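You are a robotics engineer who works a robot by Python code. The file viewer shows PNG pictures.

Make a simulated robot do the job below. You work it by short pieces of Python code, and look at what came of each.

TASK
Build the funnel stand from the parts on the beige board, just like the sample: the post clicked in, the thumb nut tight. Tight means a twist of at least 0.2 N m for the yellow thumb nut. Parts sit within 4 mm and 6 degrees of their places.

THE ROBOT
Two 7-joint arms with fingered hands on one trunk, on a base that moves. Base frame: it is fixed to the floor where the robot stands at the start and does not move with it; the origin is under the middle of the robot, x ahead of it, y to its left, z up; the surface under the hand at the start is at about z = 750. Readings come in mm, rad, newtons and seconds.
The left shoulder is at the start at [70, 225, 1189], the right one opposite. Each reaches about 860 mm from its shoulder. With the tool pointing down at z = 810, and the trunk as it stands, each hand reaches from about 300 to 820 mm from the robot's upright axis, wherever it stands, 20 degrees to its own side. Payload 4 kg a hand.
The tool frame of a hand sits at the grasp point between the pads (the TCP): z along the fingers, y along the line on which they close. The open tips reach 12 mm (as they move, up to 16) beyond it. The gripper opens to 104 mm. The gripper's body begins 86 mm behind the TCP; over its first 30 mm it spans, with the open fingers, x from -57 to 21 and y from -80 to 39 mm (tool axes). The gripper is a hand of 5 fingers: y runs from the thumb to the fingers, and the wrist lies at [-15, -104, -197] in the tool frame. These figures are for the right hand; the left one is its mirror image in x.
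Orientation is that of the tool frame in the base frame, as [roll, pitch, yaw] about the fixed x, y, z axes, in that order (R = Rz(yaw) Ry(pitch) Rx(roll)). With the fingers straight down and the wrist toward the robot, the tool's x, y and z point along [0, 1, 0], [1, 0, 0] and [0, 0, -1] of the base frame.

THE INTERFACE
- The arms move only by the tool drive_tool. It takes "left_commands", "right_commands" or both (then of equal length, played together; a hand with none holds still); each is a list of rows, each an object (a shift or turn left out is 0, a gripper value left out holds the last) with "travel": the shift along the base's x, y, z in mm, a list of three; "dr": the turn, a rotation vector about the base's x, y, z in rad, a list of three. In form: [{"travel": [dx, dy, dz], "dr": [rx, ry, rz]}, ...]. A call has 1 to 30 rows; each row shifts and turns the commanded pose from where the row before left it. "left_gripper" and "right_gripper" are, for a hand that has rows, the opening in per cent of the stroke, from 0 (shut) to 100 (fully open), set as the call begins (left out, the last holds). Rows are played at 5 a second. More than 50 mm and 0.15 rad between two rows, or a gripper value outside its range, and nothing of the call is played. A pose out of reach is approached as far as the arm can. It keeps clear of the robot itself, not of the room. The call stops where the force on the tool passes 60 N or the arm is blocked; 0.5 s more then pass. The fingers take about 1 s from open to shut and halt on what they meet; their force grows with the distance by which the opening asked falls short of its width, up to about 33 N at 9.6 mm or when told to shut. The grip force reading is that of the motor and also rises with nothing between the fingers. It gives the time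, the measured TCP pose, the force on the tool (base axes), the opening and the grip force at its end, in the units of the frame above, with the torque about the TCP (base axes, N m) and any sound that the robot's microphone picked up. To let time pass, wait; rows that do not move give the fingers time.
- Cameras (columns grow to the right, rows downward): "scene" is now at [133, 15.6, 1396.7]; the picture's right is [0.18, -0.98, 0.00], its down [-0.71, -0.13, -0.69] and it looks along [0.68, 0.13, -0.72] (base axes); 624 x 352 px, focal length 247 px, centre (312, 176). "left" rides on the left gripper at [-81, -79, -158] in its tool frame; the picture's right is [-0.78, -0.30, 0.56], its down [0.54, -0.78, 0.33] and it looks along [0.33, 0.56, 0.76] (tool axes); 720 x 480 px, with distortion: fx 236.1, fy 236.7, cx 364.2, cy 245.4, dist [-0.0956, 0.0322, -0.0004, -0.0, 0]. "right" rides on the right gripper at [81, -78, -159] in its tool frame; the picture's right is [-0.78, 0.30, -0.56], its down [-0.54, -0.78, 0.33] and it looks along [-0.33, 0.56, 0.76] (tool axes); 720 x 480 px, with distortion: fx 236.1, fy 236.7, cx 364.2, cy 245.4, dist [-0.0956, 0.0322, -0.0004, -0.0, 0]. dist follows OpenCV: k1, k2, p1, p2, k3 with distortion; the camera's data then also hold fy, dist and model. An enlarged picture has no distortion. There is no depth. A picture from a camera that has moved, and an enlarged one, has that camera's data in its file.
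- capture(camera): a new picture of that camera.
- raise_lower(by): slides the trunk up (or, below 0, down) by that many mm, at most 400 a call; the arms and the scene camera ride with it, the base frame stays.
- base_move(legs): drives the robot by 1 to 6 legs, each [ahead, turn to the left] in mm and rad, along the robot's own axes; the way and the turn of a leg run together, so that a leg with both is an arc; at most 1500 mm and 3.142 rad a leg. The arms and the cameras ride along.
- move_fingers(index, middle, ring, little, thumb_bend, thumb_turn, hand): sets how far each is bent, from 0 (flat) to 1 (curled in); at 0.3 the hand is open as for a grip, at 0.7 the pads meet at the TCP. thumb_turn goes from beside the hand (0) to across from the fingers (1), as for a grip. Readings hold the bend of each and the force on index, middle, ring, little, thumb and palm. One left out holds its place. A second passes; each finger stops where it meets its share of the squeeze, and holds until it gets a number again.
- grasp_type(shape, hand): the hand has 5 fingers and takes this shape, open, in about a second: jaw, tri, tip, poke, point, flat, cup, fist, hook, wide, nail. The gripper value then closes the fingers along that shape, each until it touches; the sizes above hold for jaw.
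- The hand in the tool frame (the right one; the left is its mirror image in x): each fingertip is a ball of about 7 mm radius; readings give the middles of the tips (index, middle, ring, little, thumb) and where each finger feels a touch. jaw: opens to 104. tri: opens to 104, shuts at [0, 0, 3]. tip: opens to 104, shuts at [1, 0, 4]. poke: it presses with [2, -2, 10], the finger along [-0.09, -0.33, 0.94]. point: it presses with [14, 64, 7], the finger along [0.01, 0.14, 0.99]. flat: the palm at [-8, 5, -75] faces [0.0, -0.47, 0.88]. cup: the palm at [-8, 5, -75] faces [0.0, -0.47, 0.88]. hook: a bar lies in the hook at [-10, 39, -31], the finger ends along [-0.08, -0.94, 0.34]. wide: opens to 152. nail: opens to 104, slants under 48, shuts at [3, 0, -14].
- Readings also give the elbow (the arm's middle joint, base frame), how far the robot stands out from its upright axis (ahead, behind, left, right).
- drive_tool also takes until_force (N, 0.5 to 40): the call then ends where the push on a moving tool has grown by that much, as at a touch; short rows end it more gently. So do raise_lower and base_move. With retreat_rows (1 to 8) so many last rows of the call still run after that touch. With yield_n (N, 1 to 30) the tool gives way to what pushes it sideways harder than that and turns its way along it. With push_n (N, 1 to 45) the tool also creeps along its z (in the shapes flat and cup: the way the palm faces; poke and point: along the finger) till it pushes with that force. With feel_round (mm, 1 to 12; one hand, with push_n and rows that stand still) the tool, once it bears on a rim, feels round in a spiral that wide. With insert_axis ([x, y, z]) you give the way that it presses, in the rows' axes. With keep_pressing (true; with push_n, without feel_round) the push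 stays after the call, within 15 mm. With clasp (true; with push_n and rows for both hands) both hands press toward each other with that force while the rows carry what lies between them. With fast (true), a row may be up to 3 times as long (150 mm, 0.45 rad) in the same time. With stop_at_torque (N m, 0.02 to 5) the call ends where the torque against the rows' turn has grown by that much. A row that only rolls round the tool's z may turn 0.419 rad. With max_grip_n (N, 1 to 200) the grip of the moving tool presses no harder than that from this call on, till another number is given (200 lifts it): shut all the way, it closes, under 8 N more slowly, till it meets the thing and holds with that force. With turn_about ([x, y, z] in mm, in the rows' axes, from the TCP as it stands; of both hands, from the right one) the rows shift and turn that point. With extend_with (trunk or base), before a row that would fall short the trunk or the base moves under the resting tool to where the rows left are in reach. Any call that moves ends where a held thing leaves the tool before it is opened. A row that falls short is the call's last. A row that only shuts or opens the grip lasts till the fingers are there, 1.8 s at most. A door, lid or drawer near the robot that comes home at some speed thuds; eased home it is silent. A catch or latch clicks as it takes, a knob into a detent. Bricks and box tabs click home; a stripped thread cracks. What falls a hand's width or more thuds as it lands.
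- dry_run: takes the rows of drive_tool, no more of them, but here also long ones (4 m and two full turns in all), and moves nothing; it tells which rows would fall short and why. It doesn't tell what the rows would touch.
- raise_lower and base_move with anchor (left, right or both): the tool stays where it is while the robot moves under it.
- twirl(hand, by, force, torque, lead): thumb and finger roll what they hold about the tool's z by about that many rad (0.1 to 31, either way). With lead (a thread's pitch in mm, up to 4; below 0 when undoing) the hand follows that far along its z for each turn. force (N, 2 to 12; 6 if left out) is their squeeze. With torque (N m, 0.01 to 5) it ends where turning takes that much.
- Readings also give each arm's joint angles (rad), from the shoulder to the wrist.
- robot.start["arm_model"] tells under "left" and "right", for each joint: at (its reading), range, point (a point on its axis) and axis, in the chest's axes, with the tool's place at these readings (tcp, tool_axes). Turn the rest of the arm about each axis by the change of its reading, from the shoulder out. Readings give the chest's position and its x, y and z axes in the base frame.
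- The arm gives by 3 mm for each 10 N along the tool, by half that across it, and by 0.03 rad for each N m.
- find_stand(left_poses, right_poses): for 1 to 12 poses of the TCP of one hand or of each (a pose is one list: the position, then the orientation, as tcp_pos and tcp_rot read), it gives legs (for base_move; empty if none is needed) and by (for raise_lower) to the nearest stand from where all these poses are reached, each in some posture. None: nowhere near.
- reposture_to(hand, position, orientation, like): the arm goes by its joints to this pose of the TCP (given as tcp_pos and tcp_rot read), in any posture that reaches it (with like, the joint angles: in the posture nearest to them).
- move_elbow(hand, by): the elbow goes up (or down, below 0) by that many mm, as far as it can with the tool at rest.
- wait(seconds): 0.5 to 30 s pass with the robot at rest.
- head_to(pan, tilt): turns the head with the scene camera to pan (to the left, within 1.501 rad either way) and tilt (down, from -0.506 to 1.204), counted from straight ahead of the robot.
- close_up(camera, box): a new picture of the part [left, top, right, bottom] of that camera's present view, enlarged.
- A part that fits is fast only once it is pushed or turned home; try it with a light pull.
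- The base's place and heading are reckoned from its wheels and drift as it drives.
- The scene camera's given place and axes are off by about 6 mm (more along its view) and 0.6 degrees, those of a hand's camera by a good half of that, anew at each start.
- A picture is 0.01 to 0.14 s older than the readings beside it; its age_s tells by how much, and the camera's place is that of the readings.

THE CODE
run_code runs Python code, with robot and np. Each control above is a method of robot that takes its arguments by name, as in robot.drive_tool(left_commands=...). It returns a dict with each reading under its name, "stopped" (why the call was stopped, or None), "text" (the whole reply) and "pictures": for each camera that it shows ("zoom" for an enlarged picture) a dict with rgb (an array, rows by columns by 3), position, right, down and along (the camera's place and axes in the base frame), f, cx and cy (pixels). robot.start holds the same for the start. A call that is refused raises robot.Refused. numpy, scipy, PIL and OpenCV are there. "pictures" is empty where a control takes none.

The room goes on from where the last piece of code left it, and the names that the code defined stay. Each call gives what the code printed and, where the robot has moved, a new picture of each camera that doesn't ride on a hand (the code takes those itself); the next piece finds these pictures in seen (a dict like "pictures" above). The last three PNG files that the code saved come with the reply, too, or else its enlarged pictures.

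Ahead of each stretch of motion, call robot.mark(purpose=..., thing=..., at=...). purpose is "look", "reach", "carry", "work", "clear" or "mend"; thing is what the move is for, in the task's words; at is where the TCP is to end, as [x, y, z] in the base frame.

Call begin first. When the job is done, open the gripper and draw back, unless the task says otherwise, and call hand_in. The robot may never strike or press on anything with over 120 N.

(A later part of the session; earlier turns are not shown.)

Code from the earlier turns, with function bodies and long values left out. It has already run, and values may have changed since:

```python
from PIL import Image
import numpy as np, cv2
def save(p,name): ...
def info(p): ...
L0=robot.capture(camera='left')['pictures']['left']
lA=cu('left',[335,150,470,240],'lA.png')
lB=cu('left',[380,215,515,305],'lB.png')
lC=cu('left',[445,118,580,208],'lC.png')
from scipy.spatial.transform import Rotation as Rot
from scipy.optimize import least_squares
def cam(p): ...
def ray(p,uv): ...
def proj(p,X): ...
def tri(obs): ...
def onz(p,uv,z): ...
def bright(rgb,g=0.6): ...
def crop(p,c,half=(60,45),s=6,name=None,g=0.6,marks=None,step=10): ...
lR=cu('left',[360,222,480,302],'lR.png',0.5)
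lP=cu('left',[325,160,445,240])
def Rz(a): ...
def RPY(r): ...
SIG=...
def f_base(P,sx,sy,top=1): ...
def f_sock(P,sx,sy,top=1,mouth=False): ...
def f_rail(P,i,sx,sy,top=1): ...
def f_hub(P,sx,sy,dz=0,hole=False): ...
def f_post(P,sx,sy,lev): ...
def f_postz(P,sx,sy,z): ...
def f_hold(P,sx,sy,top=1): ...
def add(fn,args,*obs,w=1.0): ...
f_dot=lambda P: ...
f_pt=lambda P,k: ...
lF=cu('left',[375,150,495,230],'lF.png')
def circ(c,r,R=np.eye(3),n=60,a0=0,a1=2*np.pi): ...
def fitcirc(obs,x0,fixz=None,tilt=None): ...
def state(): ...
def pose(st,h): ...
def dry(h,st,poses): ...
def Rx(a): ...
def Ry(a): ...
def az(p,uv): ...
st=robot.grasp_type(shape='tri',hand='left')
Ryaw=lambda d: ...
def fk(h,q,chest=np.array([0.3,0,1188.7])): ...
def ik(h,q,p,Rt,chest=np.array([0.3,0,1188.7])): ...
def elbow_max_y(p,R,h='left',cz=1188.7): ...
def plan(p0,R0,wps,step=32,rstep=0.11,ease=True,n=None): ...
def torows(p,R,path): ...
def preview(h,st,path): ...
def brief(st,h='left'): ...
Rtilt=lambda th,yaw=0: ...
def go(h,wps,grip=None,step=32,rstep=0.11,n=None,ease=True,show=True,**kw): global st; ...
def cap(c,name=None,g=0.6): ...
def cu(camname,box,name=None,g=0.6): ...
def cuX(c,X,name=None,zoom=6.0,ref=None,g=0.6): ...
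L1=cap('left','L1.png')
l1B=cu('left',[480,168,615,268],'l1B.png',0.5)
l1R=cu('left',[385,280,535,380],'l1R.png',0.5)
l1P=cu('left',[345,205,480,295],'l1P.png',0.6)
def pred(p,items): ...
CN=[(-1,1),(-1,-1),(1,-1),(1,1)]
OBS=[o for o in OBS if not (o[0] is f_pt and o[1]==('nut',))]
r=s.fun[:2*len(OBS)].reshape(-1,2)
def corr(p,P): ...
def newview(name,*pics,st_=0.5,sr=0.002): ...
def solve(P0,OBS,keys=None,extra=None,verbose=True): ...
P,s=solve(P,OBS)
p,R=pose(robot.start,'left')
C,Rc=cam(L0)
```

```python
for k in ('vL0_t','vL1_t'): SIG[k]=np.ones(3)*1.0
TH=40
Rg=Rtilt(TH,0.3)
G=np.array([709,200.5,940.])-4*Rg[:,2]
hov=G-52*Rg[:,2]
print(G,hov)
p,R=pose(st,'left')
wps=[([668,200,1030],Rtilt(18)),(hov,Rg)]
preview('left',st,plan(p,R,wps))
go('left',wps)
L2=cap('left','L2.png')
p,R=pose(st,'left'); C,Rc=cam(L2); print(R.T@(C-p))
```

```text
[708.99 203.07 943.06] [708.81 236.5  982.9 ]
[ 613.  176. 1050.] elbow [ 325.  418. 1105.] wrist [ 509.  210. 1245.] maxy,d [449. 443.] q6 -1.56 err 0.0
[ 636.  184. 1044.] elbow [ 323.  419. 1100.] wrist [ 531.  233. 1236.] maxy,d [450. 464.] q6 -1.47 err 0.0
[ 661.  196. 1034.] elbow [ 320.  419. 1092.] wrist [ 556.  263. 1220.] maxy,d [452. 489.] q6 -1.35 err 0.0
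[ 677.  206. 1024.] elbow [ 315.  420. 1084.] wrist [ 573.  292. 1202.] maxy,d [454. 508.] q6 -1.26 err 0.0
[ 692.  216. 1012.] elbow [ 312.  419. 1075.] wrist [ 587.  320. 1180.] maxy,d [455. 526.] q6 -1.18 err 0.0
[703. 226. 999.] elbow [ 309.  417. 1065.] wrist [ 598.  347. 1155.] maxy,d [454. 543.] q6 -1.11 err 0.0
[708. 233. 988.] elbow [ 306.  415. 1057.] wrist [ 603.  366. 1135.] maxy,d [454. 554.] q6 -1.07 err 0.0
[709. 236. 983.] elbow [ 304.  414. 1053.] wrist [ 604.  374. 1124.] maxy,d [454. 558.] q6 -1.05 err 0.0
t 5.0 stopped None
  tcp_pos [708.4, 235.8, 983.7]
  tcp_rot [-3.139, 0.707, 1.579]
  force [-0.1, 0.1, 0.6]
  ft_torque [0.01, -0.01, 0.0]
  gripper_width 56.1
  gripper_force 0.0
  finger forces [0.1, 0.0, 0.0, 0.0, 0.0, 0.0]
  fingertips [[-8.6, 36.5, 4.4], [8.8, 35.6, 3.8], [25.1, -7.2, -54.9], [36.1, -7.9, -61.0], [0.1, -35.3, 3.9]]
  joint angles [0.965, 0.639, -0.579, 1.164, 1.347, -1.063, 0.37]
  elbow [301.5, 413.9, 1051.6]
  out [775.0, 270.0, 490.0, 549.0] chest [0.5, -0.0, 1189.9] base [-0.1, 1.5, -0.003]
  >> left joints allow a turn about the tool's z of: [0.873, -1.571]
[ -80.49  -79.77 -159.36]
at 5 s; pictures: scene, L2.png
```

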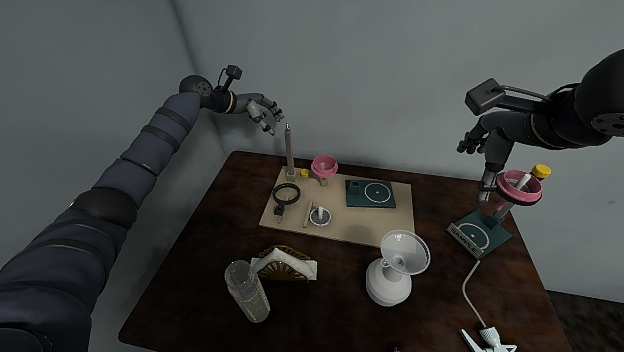

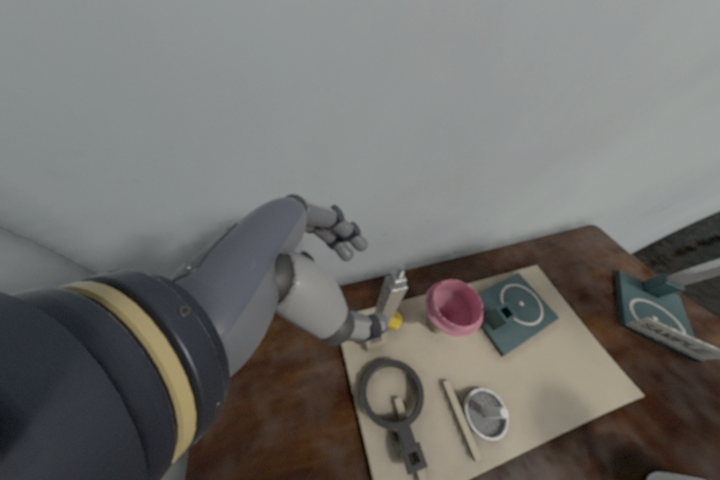

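```python
l2P=cu('left',[320,225,470,350],'l2P.png',0.7)
l2B=cu('left',[445,268,580,358],'l2B.png',0.5)
l2R=cu('left',[345,345,525,480],'l2R.png',0.5)
newview('vL2',L2,l2P,l2B,l2R,st_=1.0)
pred(l2P,[(f_post,c+(l,)) for l in (0,1) for c in CN]+[(f_post,(0,0,2))])
pred(l2B,[(f_dot,())]+[(f_base,c) for c in CN]+[(f_sock,c) for c in CN]+[(f_sock,c+(1,True)) for c in CN])
pred(l2R,[(f_hub,c) for c in CN]+[(f_rail,(i,)+c) for i in (0,1) for c in CN]+[(f_pt,('sv',))])
p,R=pose(st,'left'); print(proj(corr(l2P,P),p+np.array(st['left_fingertips'])@R.T))
```

```text
f_post (-1, 1, 0) [354.6 253.6]
f_post (-1, -1, 0) [411.9 238.7]
f_post (1, -1, 0) [387.2 185.4]
f_post (1, 1, 0) [331.6 198.8]
f_post (-1, 1, 1) [370.  221.1]
f_post (-1, -1, 1) [409.9 211.1]
f_post (1, -1, 1) [392.5 174.1]
f_post (1, 1, 1) [353.4 183.4]
f_post (0, 0, 2) [395.8 167. ]
<lambda> () [403.1 189.4]
f_base (-1, 1) [322.8 451.9]
f_base (-1, -1) [610.5 265.5]
f_base (1, -1) [385.9  33.3]
f_base (1, 1) [109.7 169.4]
f_sock (-1, 1) [326.7 284.2]
f_sock (-1, -1) [385.6 250. ]
f_sock (1, -1) [322.3 176.5]
f_sock (1, 1) [264.1 207.8]
f_sock (-1, 1, 1, True) [325.9 265.7]
f_sock (-1, -1, 1, True) [365.5 243. ]
f_sock (1, -1, 1, True) [323.  193.3]
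f_sock (1, 1, 1, True) [283.8 214.6]
f_hub (-1, 1) [278.4 464.4]
f_hub (-1, -1) [343.  433.7]
f_hub (1, -1) [309.6 343.1]
f_hub (1, 1) [248.3 370.1]
f_rail (0, -1, 1) [319.3 506.1]
f_rail (0, -1, -1) [341.1 495.7]
f_rail (0, 1, -1) [240.4 180.3]
f_rail (0, 1, 1) [221.7 187. ]
f_rail (1, -1, 1) [505.  417.3]
f_rail (1, -1, -1) [524.1 408.2]
f_rail (1, 1, -1) [399.7 123.4]
f_rail (1, 1, 1) [382.9 129.4]
<lambda> ('sv',) [597.4 243.8]
[[236.12  76.87]
 [182.21 115.89]
 [-20.22 256.36]
 [-88.14 282.66]
 [306.23 372.32]]
at 5 s; pictures: l2P.png, l2B.png, l2R.png
```

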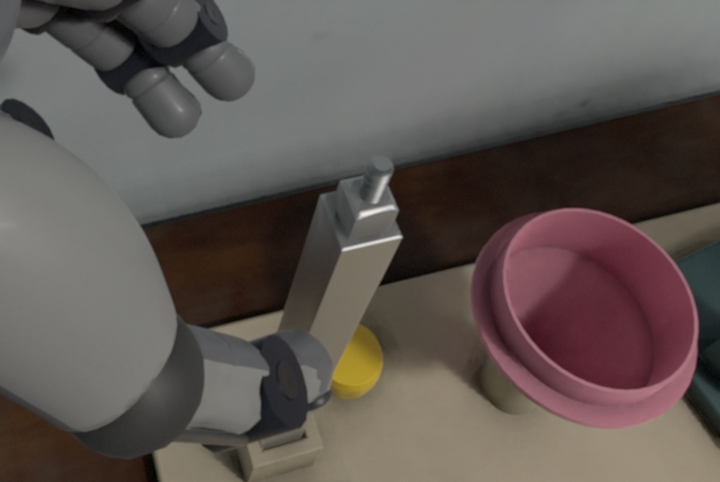

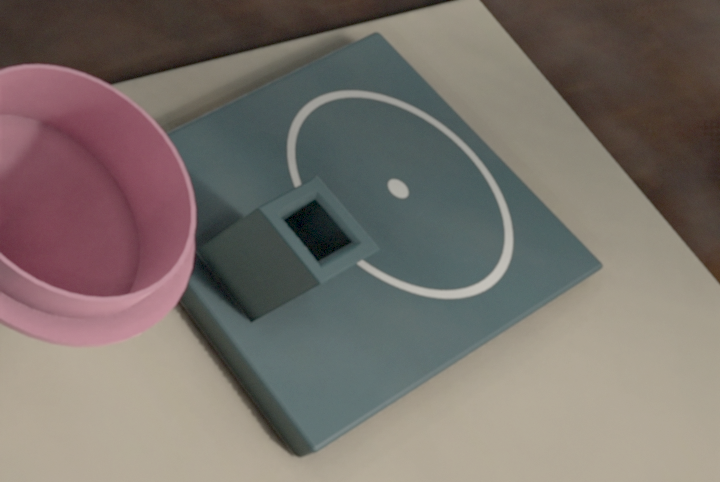

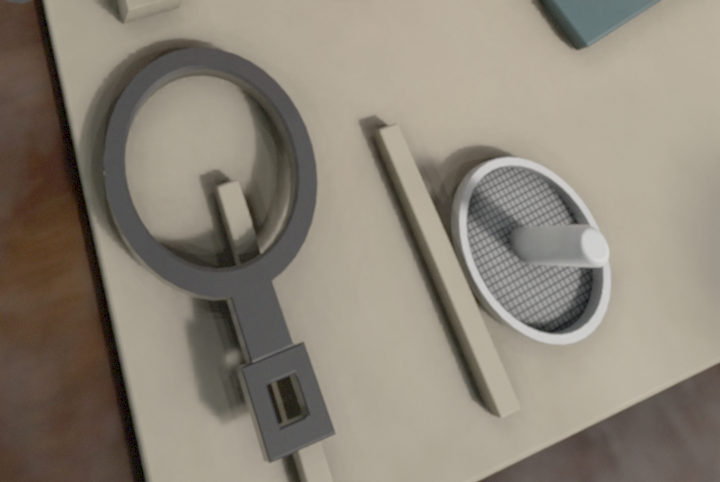

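```python
for c,uv in zip(CN,[(341,250),(402,237),None,(320,195)]):
    if uv: add(f_post,c+(0,),(l2P,uv))
for c,uv in zip(CN,[(355,218),(398,208),None,(338,180)]):
    if uv: add(f_post,c+(1,),(l2P,uv),w=.5)
add(f_post,(0,0,2),(l2P,(381,165)),w=.6)
add(f_dot,(),(l2B,(398,188.5)),w=2)
for c,uv in zip(CN,[(314,449),(602,265),(378,33),None]):
    if uv: add(f_base,c,(l2B,uv),w=.6)
for c,uv in zip(CN,[(320,284),(379,249),(318,177),(259,208)]): add(f_sock,c,(l2B,uv))
add(f_sock,(-1,1,0),(l2B,(251,320)))
for c,uv in zip(CN,[(269,462),(335,432),(303,342),(241,367)]): add(f_hub,c,(l2R,uv))
add(f_rail,(0,1,-1),(l2R,(237,180)),w=.6);add(f_rail,(0,1,1),(l2R,(217,186)),w=.6)
for c,uv in zip(CN,[(501,417),(520,409),(397,124),(378,129)]): add(f_rail,(1,)+c,(l2R,uv),w=.6)
add(f_pt,('sv',),(l2R,(594,245)))
p,R=pose(st,'left'); FT=p+np.array(st['left_fingertips'])@R.T
f_const=lambda P,*x:np.array(x)
add(f_const,tuple(FT[0]),(l2P,(228,74)),w=.4);add(f_const,tuple(FT[1]),(l2P,(175,111)),w=.4)
P,s=solve(P,OBS)
r=s.fun[:2*len(OBS)].reshape(-1,2); print('rms',np.sqrt((r**2).mean()))
for o,e in zip(OBS,r):
    if np.linalg.norm(e)>2.0 or o[0] is f_const: print(o[0].__name__,o[1],o[2]['cam'],o[3],e)
```

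```text
scene_t [0.063, -2.094, 0.232] +- [1.862, 2.075, 2.628]
scene_r [0.0002, 0.005, -0.0014] +- [0.003, 0.003, 0.002]
left_t [2.013, 3.13, -3.408] +- [0.925, 0.885, 1.904]
left_r [0.0004, -0.0047, 0.0003] +- [0.002, 0.002, 0.002]
right_t [0.173, -0.9, 6.452] +- [1.357, 1.427, 1.899]
right_r [-0.005, -0.0005, -0.0017] +- [0.002, 0.002, 0.002]
zb [759.008] +- [2.28]
base [683.993, -69.954, 0.144, 107.341, 153.343, 11.25] +- [1.267, 1.385, 0.003, 0.552, 0.692, 0.55]
sock [677.153, -18.122, 27.659, 41.897, 18.698] +- [1.189, 1.16, 0.167, 0.355, 0.171]
dot [688.289, -95.397] +- [1.275, 1.463]
rail [570.06, 193.68, -0.018, 99.44, 8.848, 8.473, -80.103] +- [1.189, 0.824, 0.003, 0.431, 0.213, 0.504, 0.383]
ring [552.133, 199.935, 785.139, -0.027, 0.14, -0.01] +- [1.186, 0.783, 2.126, 0.011, 0.012, 0.005]
hub [25.502, 11.209, 11.314] +- [0.157, 0.32, 0.146]
post [710.479, 200.935, 0.002, 0.007, -0.008, 15.646, 963.094, 10.595, 10.931, 13.929] +- [1.172, 0.6, 0.01, 0.01, 0.011, 0.135, 1.698, 0.204, 0.22, 0.5]
hold [710.14, 200.701, -0.019, 29.662, 26.983] +- [1.295, 0.814, 0.006, 0.185, 0.345]
bcorner [506.282, 252.782, 764.106, 248.662] +- [1.506, 1.225, 1.596, 1.054]
sv [560.935, 74.057, 813.809] +- [1.17, 0.909, 2.06]
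vL0_t [-0.795, 0.694, -0.286] +- [0.766, 0.771, 0.75]
vL0_r [-0.0001, -0.0004, -0.0009] +- [0.001, 0.001, 0.001]
vL1_t [0.414, -0.43, -0.25] +- [0.737, 0.762, 0.654]
vL1_r [-0.0003, -0.0008, 0.0005] +- [0.002, 0.001, 0.001]
vL2_t [0.761, 0.328, 0.323] +- [0.805, 0.733, 0.768]
vL2_r [0.0005, 0.0002, 0.0005] +- [0.002, 0.002, 0.001]
rms 0.6731781131923029
f_hub (1, -1) right [280. 307.] [-2.45 -0.4 ]
f_hub (1, -1) scene [263. 177.] [2.35 0.39]
f_hub (-1, -1, 0, True) right [169. 322.] [2.69 0.03]
f_rail (0, -1, -1) right [126. 433.] [-1.63 -1.31]
f_rail (0, 1, 1) right [440. 216.] [-2.16 -0.16]
f_hold (-1, -1) right [315. 327.] [-0.1   2.24]
f_sock (-1, 1, 0) left [193.5 362. ] [-0.16  2.13]
<lambda> (np.float64(744.9648329760693), np.float64(226.64145000361933), np.float64(985.8688594689265)) left [228.  74.] [ 0.39 -0.43]
<lambda> (np.float64(743.9546832174112), np.float64(240.25433197258107), np.float64(975.0245502717394)) left [175. 111.] [-0.01  0.47]
at 5 s; pictures: none, as the robot has not moved
```

```python
Rg=Rtilt(TH,-0.3)
G=np.array([710.3,200.8,938.])-4*Rg[:,2]
go('left',[(G,Rg)],grip=42,step=22,show=False)
print(st['left_tcp_pos'],st['left_tcp_rot'],st['left_force'],st['stopped'])
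def hold(h,grip,n=1,**kw):
    global st
    st=robot.drive_tool(**{h+'_commands':[{'travel':[0,0,0]}]*n,h+'_gripper':grip},**kw); brief(st,h); return st
hold('left',0)
L3=cap('left'); l3=cu('left',[290,225,440,345],'l3.png',0.7)
s3=cuX('scene',[710,200,945],'s3.png')
r3=cu('right',[70,0,190,80],'r3.png')
```

```text
[710.8, 203.5, 940.4] [3.136, 0.694, 1.562] [-0.3, 1.0, -0.4] None
t 8.6 stopped None
  tcp_pos [710.7, 203.9, 940.2]
  tcp_rot [3.134, 0.696, 1.563]
  force [0.4, 0.3, -0.1]
  ft_torque [0.0, 0.0, -0.01]
  gripper_width 7.7
  gripper_force 32.9
  finger forces [15.4, 16.3, 0.1, 0.0, 31.7, 0.0]
  fingertips [[-7.4, 9.1, 4.2], [7.9, 9.8, 3.2], [25.1, -6.4, -60.0], [36.1, -7.1, -64.8], [0.0, -14.8, 1.9]]
  joint angles [0.923, 0.588, -0.637, 1.155, 1.314, -0.967, 0.37]
  elbow [305.4, 399.6, 1031.8]
  out [761.0, 270.0, 476.0, 549.0] chest [0.4, 0.5, 1190.8] base [-0.1, 1.5, -0.003]
  >> left joints allow a turn about the tool's z of: [0.873, -1.571]
at 14 s; pictures: scene, l3.png, s3.png, r3.png
```

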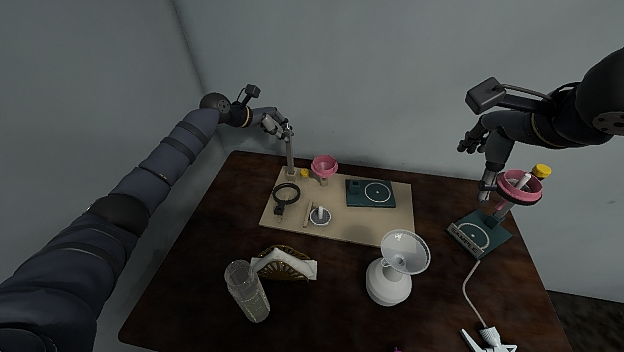

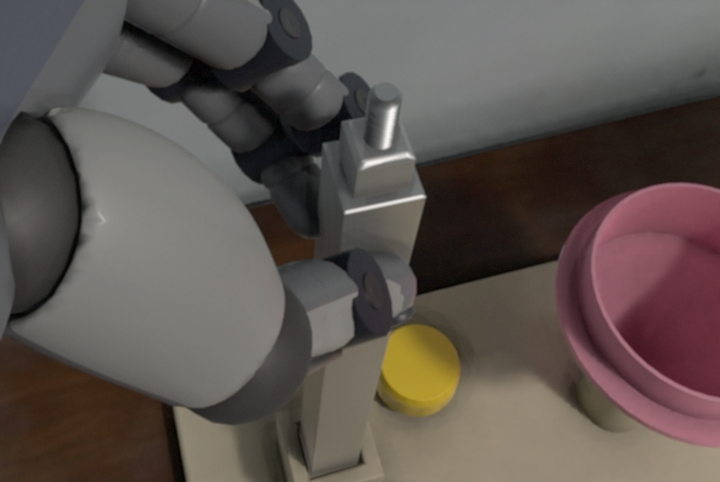

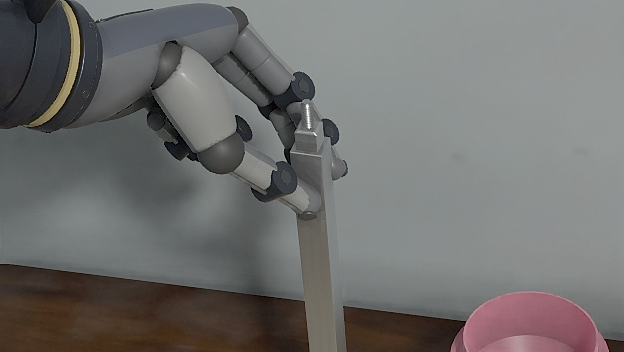

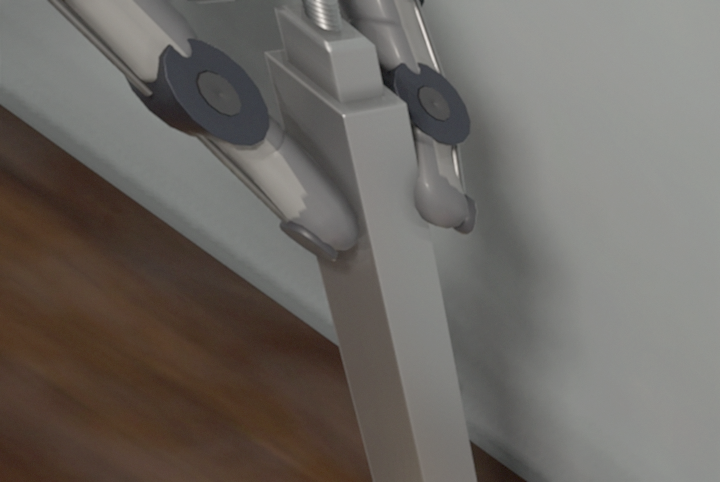

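```python
p,R=pose(st,'left')
post_tool=R.T@(np.array([710.4,200.8,964.])-p); postR_tool=R.T@Rz(-0.005)
Rt=Rz(0.149)@R
tgt=np.array([677.2,-18.1,964+76.])-Rt@post_tool
robot.mark(purpose='carry',thing='post',at=[tgt[0],tgt[1],tgt[2]-62])
wps=[(p+[0,0,42],R),(p+[-6,-12,95],R),(p+[-16,-60,124],Rz(0.04)@R),(np.array([680,35,p[2]+122]),Rz(0.12)@R),(tgt,Rt)]
path=plan(p,R,wps,step=26)
preview('left',st,path)
go('left',wps,step=26)
L4=cap('left','L4.png')
s4=cuX('scene',[677,-18,825],'s4.png',g=0.5)
r4=cuX('right',[677,-18,825],'r4.png',g=0.5)
```

```text
[711. 204. 949.] elbow [ 305.  399. 1037.] wrist [ 606.  342. 1090.] maxy,d [440. 558.] q6 -0.98 err 0.0
[711. 204. 968.] elbow [ 308.  402. 1044.] wrist [ 606.  342. 1109.] maxy,d [443. 555.] q6 -1.0 err 0.0
[710. 203. 993.] elbow [ 312.  404. 1054.] wrist [ 606.  342. 1134.] maxy,d [446. 551.] q6 -1.04 err 0.0
[ 707.  198. 1019.] elbow [ 316.  406. 1063.] wrist [ 603.  336. 1161.] maxy,d [448. 545.] q6 -1.08 err 0.0
[ 704.  189. 1040.] elbow [ 319.  406. 1070.] wrist [ 599.  327. 1181.] maxy,d [449. 539.] q6 -1.11 err 0.0
[ 699.  169. 1056.] elbow [ 324.  403. 1075.] wrist [ 592.  305. 1197.] maxy,d [446. 529.] q6 -1.13 err 0.0
[ 695.  144. 1064.] elbow [ 328.  396. 1075.] wrist [ 585.  278. 1205.] maxy,d [441. 518.] q6 -1.13 err 0.0
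[ 691.  120. 1064.] elbow [ 332.  388. 1073.] wrist [ 578.  252. 1205.] maxy,d [433. 509.] q6 -1.13 err 0.0
[ 687.   94. 1064.] elbow [ 338.  378. 1070.] wrist [ 572.  224. 1205.] maxy,d [423. 502.] q6 -1.14 err 0.0
[ 683.   68. 1063.] elbow [ 344.  365. 1068.] wrist [ 566.  195. 1204.] maxy,d [411. 497.] q6 -1.15 err 0.0
[ 681.   44. 1063.] elbow [ 350.  351. 1067.] wrist [ 561.  169. 1204.] maxy,d [398. 495.] q6 -1.16 err 0.0
[ 679.   23. 1058.] elbow [ 354.  339. 1065.] wrist [ 557.  146. 1200.] maxy,d [385. 494.] q6 -1.16 err 0.0
[ 678.    4. 1042.] elbow [ 355.  327. 1056.] wrist [ 555.  126. 1183.] maxy,d [372. 495.] q6 -1.14 err 0.0
[ 677.   -9. 1024.] elbow [ 353.  319. 1048.] wrist [ 553.  112. 1166.] maxy,d [363. 497.] q6 -1.12 err 0.0
[ 677.  -15. 1016.] elbow [ 353.  315. 1044.] wrist [ 553.  106. 1157.] maxy,d [358. 499.] q6 -1.1 err 0.0
t 17.7 stopped None
  tcp_pos [675.6, -17.4, 1016.3]
  tcp_rot [3.138, 0.696, 1.71]
  force [-0.3, 0.0, -2.3]
  ft_torque [0.01, -0.01, 0.0]
  gripper_width 7.1
  gripper_force 32.8
  finger forces [15.7, 15.5, 0.0, 0.1, 31.1, 0.0]
  fingertips [[-7.4, 9.1, 4.2], [9.3, 9.2, 3.8], [24.5, -4.3, -65.4], [36.5, -5.7, -71.5], [1.0, -14.1, 2.2]]
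  joint angles [1.049, 0.314, -0.853, 1.494, 0.716, -1.122, 1.246]
  elbow [351.6, 313.9, 1041.6]
  out [722.0, 270.0, 391.0, 549.0] chest [-0.9, 0.4, 1186.8] base [-0.1, 1.5, -0.003]
  >> left joints allow a turn about the tool's z of: [1.92, -1.745]
at 18 s; pictures: scene, L4.png, s4.png, r4.png
```

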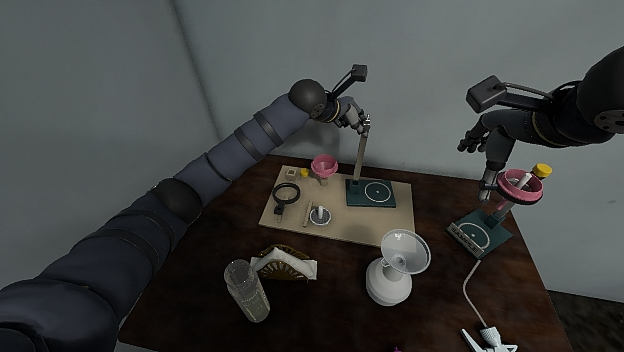

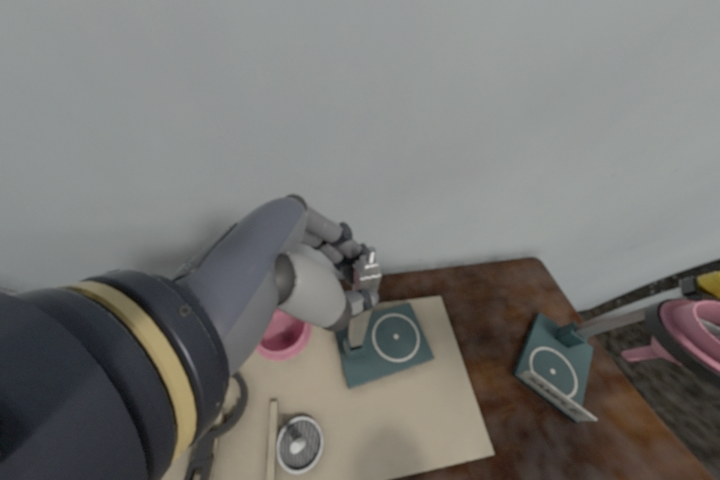

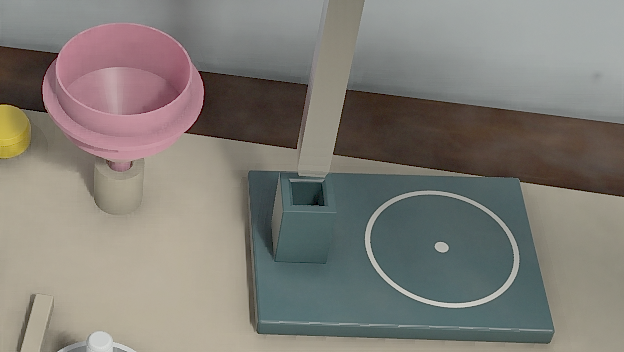

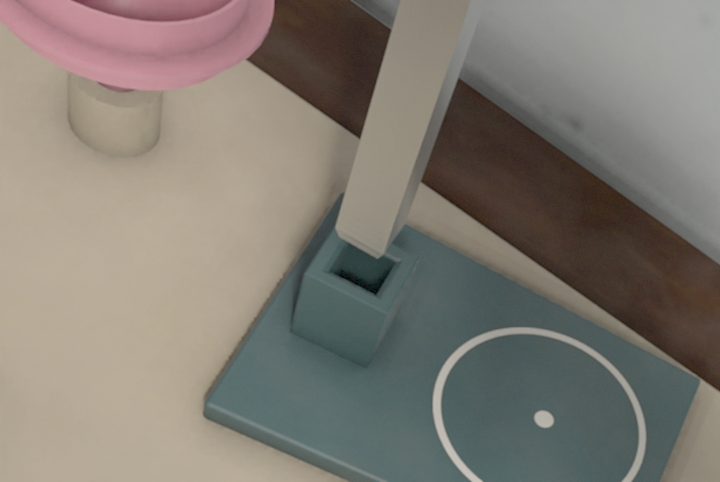

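```python
l4=cu('left',[290,245,470,365],'l4.png',0.6)
s4t=cuX('scene',[675,-18,1035],'s4t.png',g=0.7)
r4t=cuX('right',[675,-18,1035],'r4t.png',g=0.7)
newview('vL4',L4,l4,st_=1.0); newview('vS4',s4,s4t,st_=1.0); newview('vR4',r4,r4t,st_=1.0)
```

```text
at 18 s; pictures: l4.png, s4t.png, r4t.png
```

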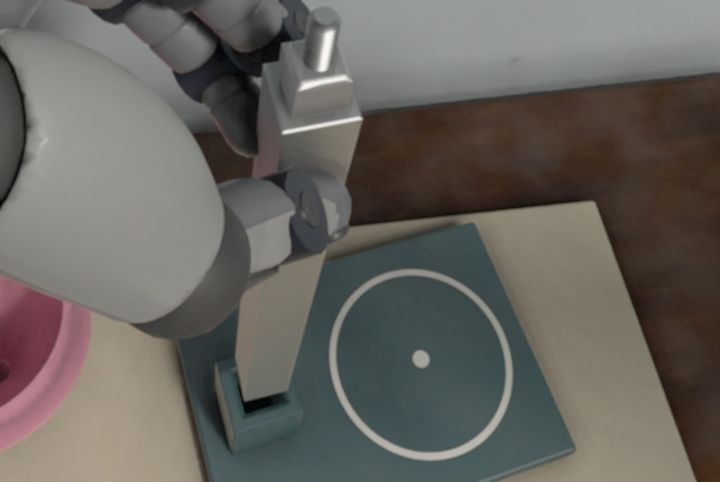

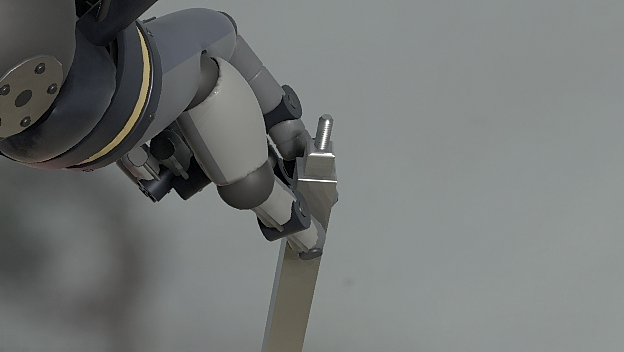

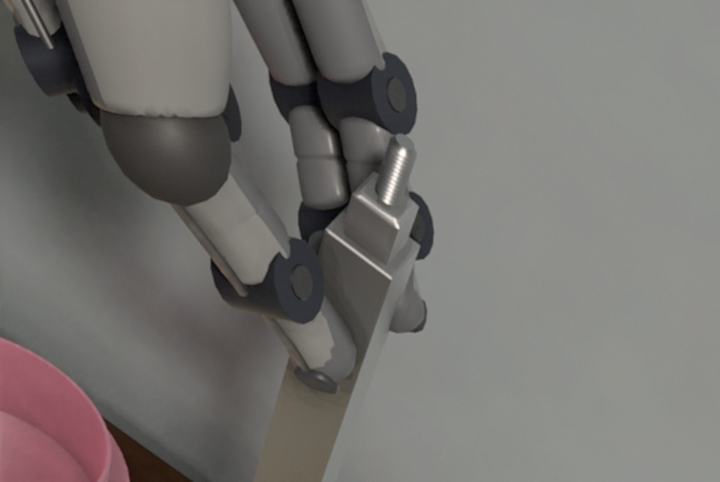

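```python
a=crop(s4,(310,200),(50,65),5,g=0.5); b=crop(r4,(360,265),(65,65),5,g=0.5)
Image.fromarray(np.hstack([a,b])).save('c1.png')
l4b=cu('left',[310,305,430,385]); l4b['view']='vL4'
Image.fromarray(bright(l4b['rgb'],0.5)).save('l4b.png')
```

```text
at 18 s; pictures: c1.png, l4b.png
```

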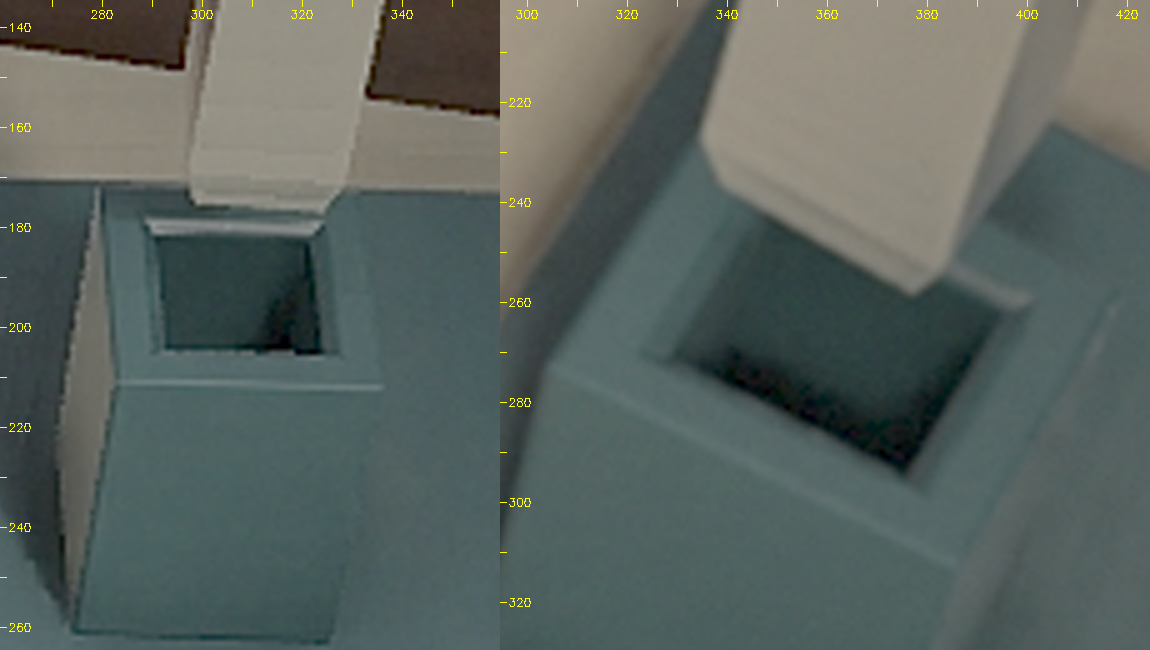

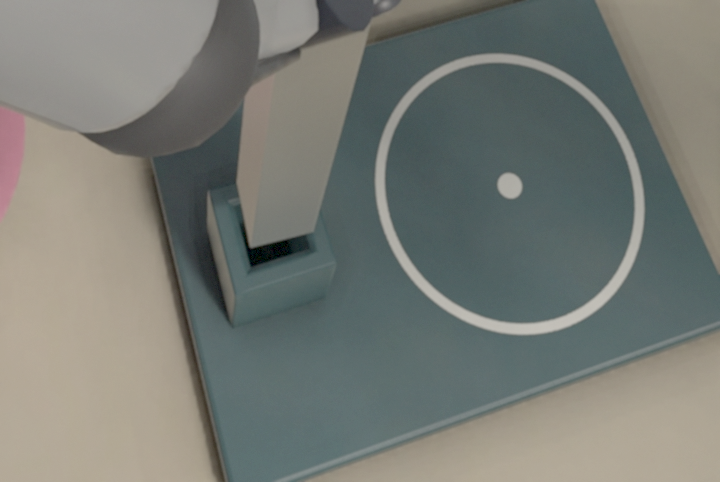

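```python
P['p4']=np.array([675.,-18,1040,0,0,0.144]); P['plen']=np.array([200.])
def f_pp(P,key,sx,sy,lev):
    q=P[key];p=P['post']; w=p[5] if lev in(0,-1) else p[7]; z={0:0,1:p[8],2:p[8]+p[9],-1:-P['plen'][0]}[lev]
    return q[:3]+RPY(q[3:])@np.array([sx*w/2,sy*w/2,z])
add(f_pp,('p4',-1,1,-1),(s4,(297.5,171)),(r4,(334.5,228)),(l4b,(249,247)))
add(f_pp,('p4',-1,-1,-1),(s4,(328.5,172)),(r4,(384.5,252)),(l4b,(314,233)))
add(f_pp,('p4',-1,1,0),(l4,(281,133)),(s4t,(298,179)),(r4t,(325,229)),w=.6)
add(f_pp,('p4',-1,-1,0),(l4,(362,118)),(s4t,(336,181)),(r4t,(391,277)),w=.6)
add(f_pp,('p4',1,1,0),(l4,(262,65)),w=.6);add(f_pp,('p4',1,-1,0),(r4t,(421,245)),w=.6)
add(f_pp,('p4',0,0,2),(l4,(323.5,17)),(s4t,(326,117)),(r4t,(402,141)),w=.5)
add(f_sock,(-1,1),(s4,(283,211)),(r4,(304,273)),(l4b,(236,292)))
add(f_sock,(-1,-1),(s4,(336,212)),(r4,(386,313)),(l4b,(335,264)))
add(f_sock,(1,1),(s4,(279.5,172)),(l4b,(208,191)))
add(f_sock,(1,1,1,True),(s4,(288.5,178)));add(f_sock,(1,-1,1,True),(s4,(325,178.7)),(r4,(402,259)));add(f_sock,(-1,-1,1,True),(s4,(328,205.5)),(r4,(378,297)));add(f_sock,(-1,1,1,True),(r4,(323,270)))
add(f_sock,(-1,1,0),(s4,(274.5,261)),(l4b,(233,326)));add(f_sock,(-1,-1,0),(s4,(325.3,263)))
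add(f_dot,(),(s4,(442,247)),(r4,(544,419)),(l4b,(509.5,185.5)),(l4,(421,359)),w=2)
add(f_base,(-1,-1),(s4,(553,331)),(l4,(575,449)),w=.6);add(f_base,(1,-1),(s4,(518,177)),(l4,(473,222)),(r4,(700,381)),w=.6);add(f_base,(1,1),(s4,(249,171)),w=.6);add(f_base,(-1,1),(r4,(205,401)),(s4,(258,322)),w=.6)
P,s=solve(P,OBS)
def resid(s,thr=2.0,start=0):
    r=s.fun[:2*len(OBS)].reshape(-1,2); print('rms',np.sqrt((r**2).mean()))
    for o,e in list(zip(OBS,r))[start:]:
        if np.linalg.norm(e)>thr: print(o[0].__name__,o[1],o[2]['cam'],o[3],e)
resid(s,1.6,150)
print('foot',f_pp(P,'p4',0,0,-1),'socket',f_sock(P,0,0))
```

```text
scene_t [0.197, -3.317, -0.093] +- [1.688, 1.872, 2.259]
scene_r [0.0011, 0.0054, 0.0] +- [0.002, 0.002, 0.002]
left_t [2.129, 3.655, -4.251] +- [0.838, 0.814, 1.745]
left_r [0.0009, -0.0037, 0.0019] +- [0.002, 0.002, 0.002]
right_t [0.711, -0.984, 6.114] +- [1.187, 1.312, 1.749]
right_r [-0.0063, -0.0, -0.0006] +- [0.002, 0.002, 0.002]
zb [760.047] +- [2.182]
base [684.0, -69.677, 0.146, 107.353, 153.266, 11.271] +- [1.229, 1.272, 0.003, 0.495, 0.62, 0.527]
sock [677.039, -17.901, 27.578, 41.795, 18.808] +- [1.162, 1.073, 0.143, 0.31, 0.149]
dot [688.333, -95.18] +- [1.236, 1.341]
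rail [569.664, 193.565, -0.016, 99.375, 8.842, 8.446, -80.037] +- [1.135, 0.801, 0.003, 0.394, 0.213, 0.497, 0.353]
ring [551.736, 199.799, 786.116, -0.027, 0.14, -0.008] +- [1.126, 0.762, 2.049, 0.011, 0.012, 0.005]
hub [25.483, 11.193, 11.307] +- [0.151, 0.32, 0.144]
post [710.005, 201.106, 0.002, 0.002, -0.007, 15.812, 963.938, 10.595, 10.889, 13.951] +- [1.147, 0.587, 0.01, 0.009, 0.011, 0.119, 1.642, 0.203, 0.215, 0.366]
hold [709.655, 200.839, -0.017, 29.646, 26.938] +- [1.262, 0.79, 0.006, 0.177, 0.339]
bcorner [505.827, 252.528, 763.536, 248.835] +- [1.433, 1.19, 1.558, 1.023]
sv [560.736, 74.03, 814.779] +- [1.114, 0.865, 1.987]
vL0_t [-0.77, 0.332, -0.205] +- [0.751, 0.743, 0.725]
vL0_r [-0.0006, -0.0004, -0.0009] +- [0.001, 0.001, 0.001]
vL1_t [0.204, -0.682, -0.263] +- [0.7, 0.742, 0.625]
vL1_r [-0.0009, -0.0009, 0.0007] +- [0.001, 0.001, 0.001]
vL2_t [0.726, -0.189, 0.329] +- [0.762, 0.663, 0.701]
vL2_r [-0.0, -0.0002, 0.0006] +- [0.001, 0.001, 0.001]
vL4_t [0.243, 1.23, -0.127] +- [0.766, 0.739, 0.797]
vL4_r [0.0017, 0.0008, 0.0] +- [0.002, 0.001, 0.002]
vS4_t [-0.066, -0.24, 0.053] +- [0.816, 0.827, 0.903]
vS4_r [0.0003, -0.0002, 0.0001] +- [0.001, 0.001, 0.002]
vR4_t [0.078, -0.017, 0.446] +- [0.67, 0.73, 0.747]
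vR4_r [0.0003, 0.0003, -0.0003] +- [0.001, 0.001, 0.002]
p4 [676.12, -18.504, 1038.859, 0.007, 0.006, 0.092] +- [1.356, 0.972, 1.678, 0.002, 0.004, 0.013]
plen [198.832] +- [1.156]
rms 0.6732814212256875
f_sock (-1, 1, 0) left [251. 320.] [-0.3   1.62]
f_pp ('p4', -1, -1, -1) right [384.5 252. ] [-1.69  1.74]
f_sock (-1, 1) left [236. 292.] [-0.45  2.31]
foot [674.81 -17.2  840.04] socket [677.04 -17.9  813.11]
at 18 s; pictures: none, as the robot has not moved
```

```python
p,R=pose(st,'left')
Rp=RPY(P['p4'][3:]); foot=f_pp(P,'p4',0,0,-1)
dR=Rz(P['base'][2])@Rp.T
foot_t=f_sock(P,0,0)+[0,0,7.]
tgt=foot_t+dR@(p-foot); print(p,tgt)
go('left',[(tgt,dR@R)],n=4)
s5=cuX('scene',[677,-18,825],None,g=0.5); r5=cuX('right',[677,-18,825],None,g=0.5); l5=cuX('left',[677,-18,820],None,g=0.5)
cs=lambda p,X,half=(55,55),s=5,g=0.5:crop(p,proj(corr(p,P),X)[0],half,s,g=g)
X=[677,-18,815]
Image.fromarray(np.hstack([cs(s5,X,(45,70),4),cs(r5,X,(70,70),4),cs(l5,X,(75,70),4)])).save('c1.png')
```

```text
[ 675.6  -17.4 1016.3] [676.62 -16.97 996.38]
t 18.8 stopped None
  tcp_pos [677.2, -14.6, 996.8]
  tcp_rot [3.133, 0.701, 1.762]
  force [-0.4, -0.8, -2.4]
  ft_torque [-0.01, -0.01, 0.0]
  gripper_width 7.2
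  gripper_force 32.6
  finger forces [15.8, 15.8, 0.0, 0.1, 31.6, 0.1]
  fingertips [[-7.4, 9.1, 4.2], [9.2, 10.5, 3.5], [24.5, -4.3, -65.4], [36.5, -5.7, -71.5], [0.3, -14.7, 1.7]]
  joint angles [1.009, 0.316, -0.878, 1.504, 0.634, -1.094, 1.325]
  elbow [347.6, 311.3, 1029.0]
  out [722.0, 270.0, 391.0, 549.0] chest [-0.5, 0.9, 1189.2] base [-0.1, 1.5, -0.003]
  >> left joints allow a turn about the tool's z of: [0.698, -1.745]
at 19 s; pictures: scene, c1.png
```

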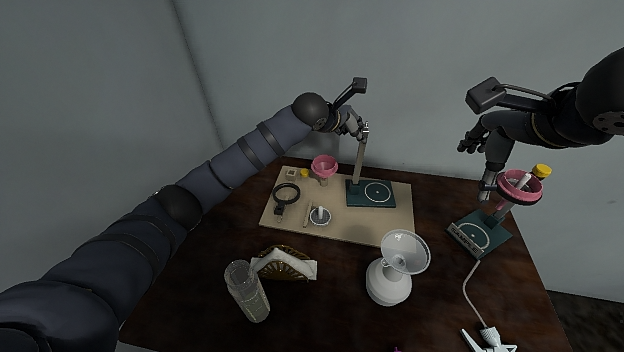

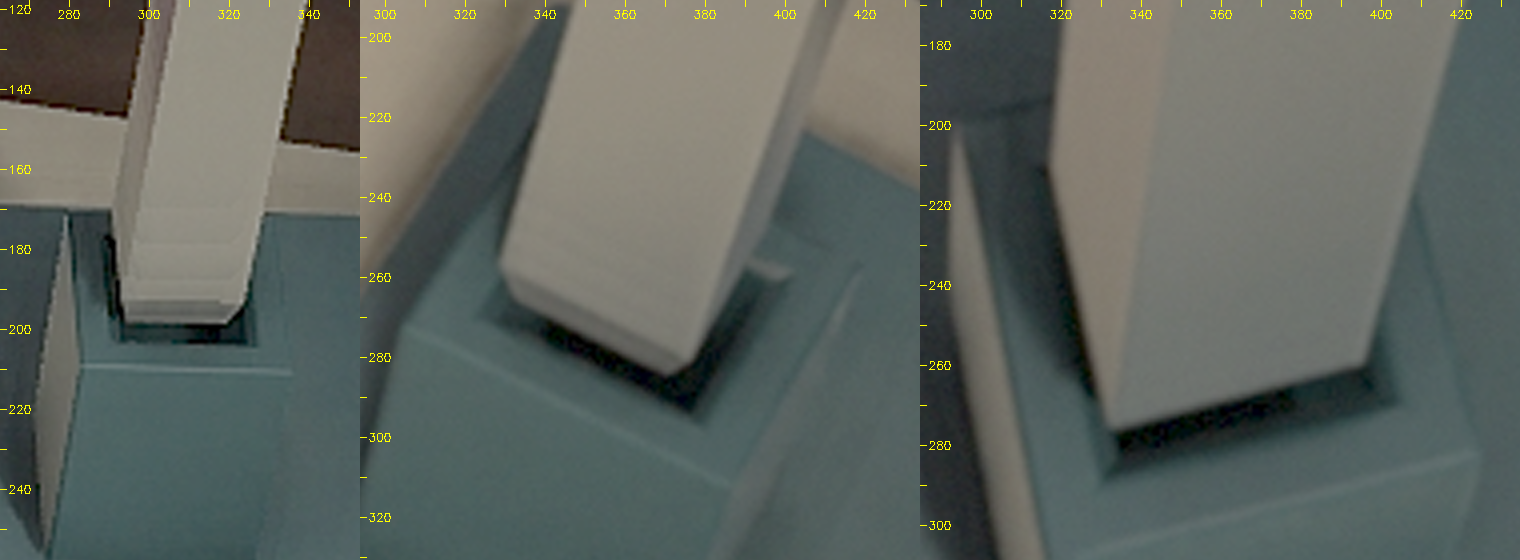

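```python
def rel(obs_list):
    # each: (picture, [(model point, uv) of fixed part], [(offset, uv) of held part]); returns the held part's point
    rays=[]
    for p,fix,held in obs_list:
        q=corr(p,P); d=np.mean([np.array(uv)-proj(q,X)[0] for X,uv in fix],0); rays.append((q,d,held))
    def res(x): return np.concatenate([proj(q,x+off)[0]+d-np.array(uv) for q,d,held in rays for off,uv in held])
    s=least_squares(res,np.array(obs_list[0][1][0][0],float)); return s.x,np.round(s.fun,1)
Rb=Rz(P['base'][2]); o=lambda sx,sy,w=15.8:Rb@np.array([sx*w/2,sy*w/2,0])
X,e=rel([(s5,[(f_sock(P,-1,1),(283,209)),(f_sock(P,-1,-1),(336,210.5))],[(o(-1,1),(293,192.5)),(o(-1,-1),(324,193.5))]),
 (r5,[(f_sock(P,-1,1),(304,272)),(f_sock(P,-1,-1),(385,312.5))],[(o(-1,1),(328.5,256)),(o(-1,-1),(378,280.5))]),
 (l5,[(f_sock(P,-1,-1),(424,282.5)),(f_sock(P,1,1),(294,201)),(f_sock(P,-1,1,1,True),(331,288)),(f_sock(P,-1,-1,1,True),(405,269))],[(o(-1,1),(332,276)),(o(-1,-1),(396,260)),(o(1,1),(317,210))])])
print(X-f_sock(P,0,0),e)
```

```text
[-0.42  0.97  7.28] [ 0.3 -0.4 -0.5 -0.5  0.4  0.7 -2.5 -0.3  0.6 -0.7 -1.2 -0.5  1.9  0.5]
at 19 s; pictures: none, as the robot has not moved
```

```python
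p,R=pose(st,'left'); z_hover=p[2]
robot.mark(purpose='work',thing='post',at=[p[0]+0.4,p[1]-1,p[2]-45])
rows=[{'travel':[0.4,-1.0,-2]}]+[{'travel':[0,0,-4]}]*12
st=robot.drive_tool(left_commands=rows,until_force=10); brief(st)
print('went',z_hover-st['left_tcp_pos'][2])
s6=cuX('scene',[677,-18,825],'s6.png',g=0.5); l6=cu('left',[290,245,470,365],'l6.png',0.6)
```

```text
t 21.7 stopped None
  tcp_pos [676.4, -15.4, 953.4]
  tcp_rot [3.123, 0.706, 1.754]
  force [0.5, 1.0, 6.5]
  ft_torque [-0.01, 0.02, -0.06]
  gripper_width 7.3
  gripper_force 32.7
  finger forces [16.2, 16.3, 0.0, 0.0, 32.8, 0.0]
  fingertips [[-9.1, 8.2, 4.3], [9.2, 10.5, 3.5], [24.5, -4.3, -65.4], [36.5, -5.7, -71.5], [0.3, -14.7, 1.7]]
  joint angles [0.934, 0.312, -0.89, 1.47, 0.585, -0.998, 1.312]
  elbow [335.0, 311.7, 1008.1]
  out [722.0, 270.0, 391.0, 549.0] chest [-0.9, 0.2, 1189.0] base [-0.1, 1.5, -0.003]
  >> left joints allow a turn about the tool's z of: [0.698, -1.745]
  >> heard: snap
went 43.39999999999998
at 22 s; pictures: scene, s6.png, l6.png
```

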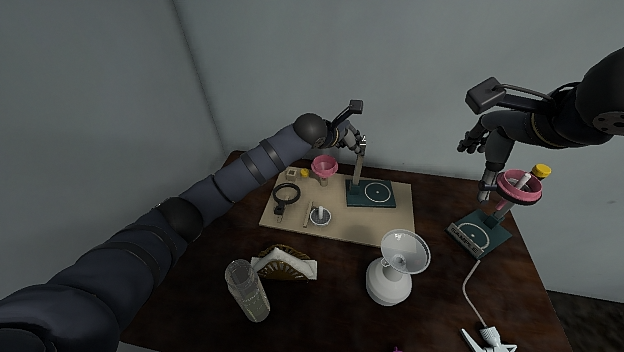

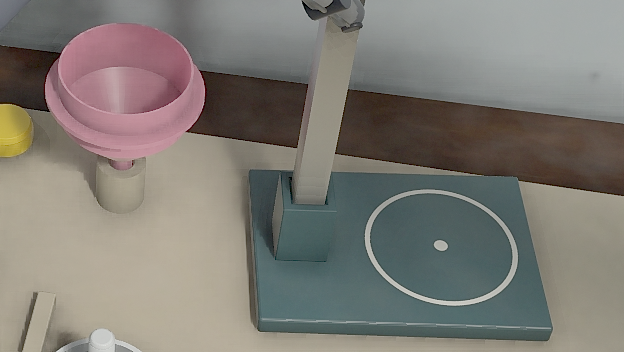

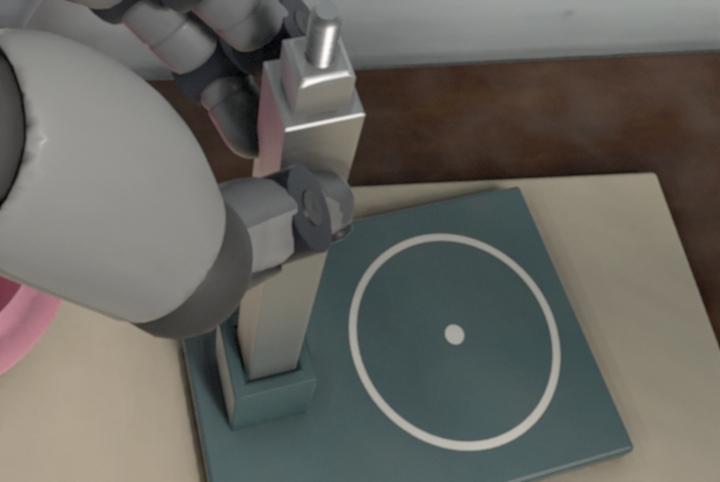

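```python
print([k for k in st.keys()]); print(st['text'][:300])
st=robot.drive_tool(left_commands=[{'travel':[0,0,-1.5]}]*3,until_force=10); brief(st)
zpress=st['left_tcp_pos'][2]
```

```text
['stopped', 'text', 't', 'left_tcp_pos', 'left_tcp_rot', 'left_force', 'left_ft_torque', 'left_gripper_width', 'left_gripper_force', 'left_shape', 'left_bend', 'left_finger forces', 'left_fingertips', 'left_touch', 'left_joint angles', 'left_elbow', 'right_tcp_pos', 'right_tcp_rot', 'right_force', 'right_ft_torque', 'right_gripper_width', 'right_gripper_force', 'right_shape', 'right_bend', 'right_finger forces', 'right_fingertips', 'right_joint angles', 'right_elbow', "left joints allow a turn about the tool's z of", 'trunk travel left (down, up)', 'robot x, y, heading', 'stands out', 'chest position', 'chest axes', 'head pan, tilt', 'heard', 'pictures']
t: 21.7
left_tcp_pos: [676.4, -15.4, 953.4]
left_tcp_rot: [3.123, 0.706, 1.754]
left_force: [0.5, 1.0, 6.5]
left_ft_torque: [-0.01, 0.02, -0.06]
left_gripper_width: 7.3
left_gripper_force: 32.7
left_shape: tri
left_bend: [0.68, 0.69, 1.0, 1.0, 0.63, 1.0]
left_finger forces: [16.2, 16.3, 0.0, 0.0, 32
t 22.6 stopped None
  tcp_pos [676.3, -15.3, 953.0]
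  tcp_rot [3.12, 0.712, 1.75]
  force [-0.2, 2.1, 11.1]
  ft_torque [-0.05, -0.02, -0.03]
  gripper_width 7.3
  gripper_force 32.9
  finger forces [16.6, 16.6, 0.0, 0.0, 32.8, 0.0]
  fingertips [[-9.1, 8.2, 4.3], [9.2, 10.5, 3.5], [24.5, -4.3, -65.4], [36.5, -5.7, -71.5], [0.3, -14.7, 1.7]]
  joint angles [0.93, 0.312, -0.888, 1.468, 0.583, -0.991, 1.311]
  elbow [334.0, 310.2, 1006.0]
  out [722.0, 270.0, 391.0, 549.0] chest [-0.9, -0.1, 1188.8] base [-0.1, 1.5, -0.003]
  >> left joints allow a turn about the tool's z of: [0.698, -1.745]
at 23 s; pictures: scene
```

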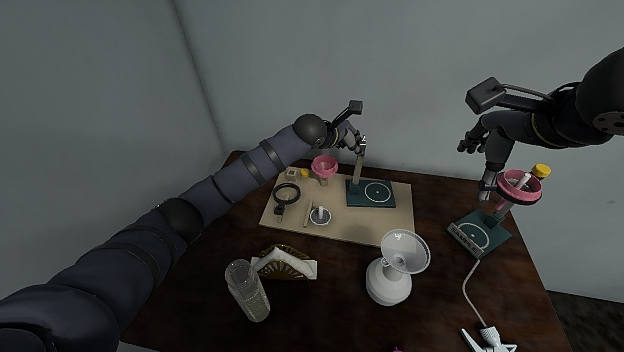

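```python
st=robot.drive_tool(left_commands=[{'travel':[0,0,2.0]}]*4+[{'travel':[0,0,0]}]*2,until_force=16); brief(st)
l7=cu('left',[290,245,470,365],'l7.png',0.6)
L7=cap('left','L7.png')
```

```text
t 24.0 stopped None
  tcp_pos [676.4, -15.4, 953.5]
  tcp_rot [3.128, 0.705, 1.754]
  force [-1.4, 1.5, 2.3]
  ft_torque [0.01, -0.02, -0.03]
  gripper_width 7.3
  gripper_force 32.8
  finger forces [16.0, 16.1, 0.0, 0.0, 32.4, 0.0]
  fingertips [[-9.1, 8.2, 4.3], [9.2, 10.5, 3.5], [24.5, -4.3, -65.4], [36.5, -5.7, -71.5], [0.3, -14.7, 1.7]]
  joint angles [0.934, 0.311, -0.888, 1.468, 0.585, -1.005, 1.311]
  elbow [333.9, 311.3, 1006.8]
  out [722.0, 270.0, 390.0, 549.0] chest [-1.0, 0.1, 1188.7] base [-0.1, 1.5, -0.003]
  >> left joints allow a turn about the tool's z of: [0.698, -1.745]
at 24 s; pictures: scene, l7.png, L7.png
```

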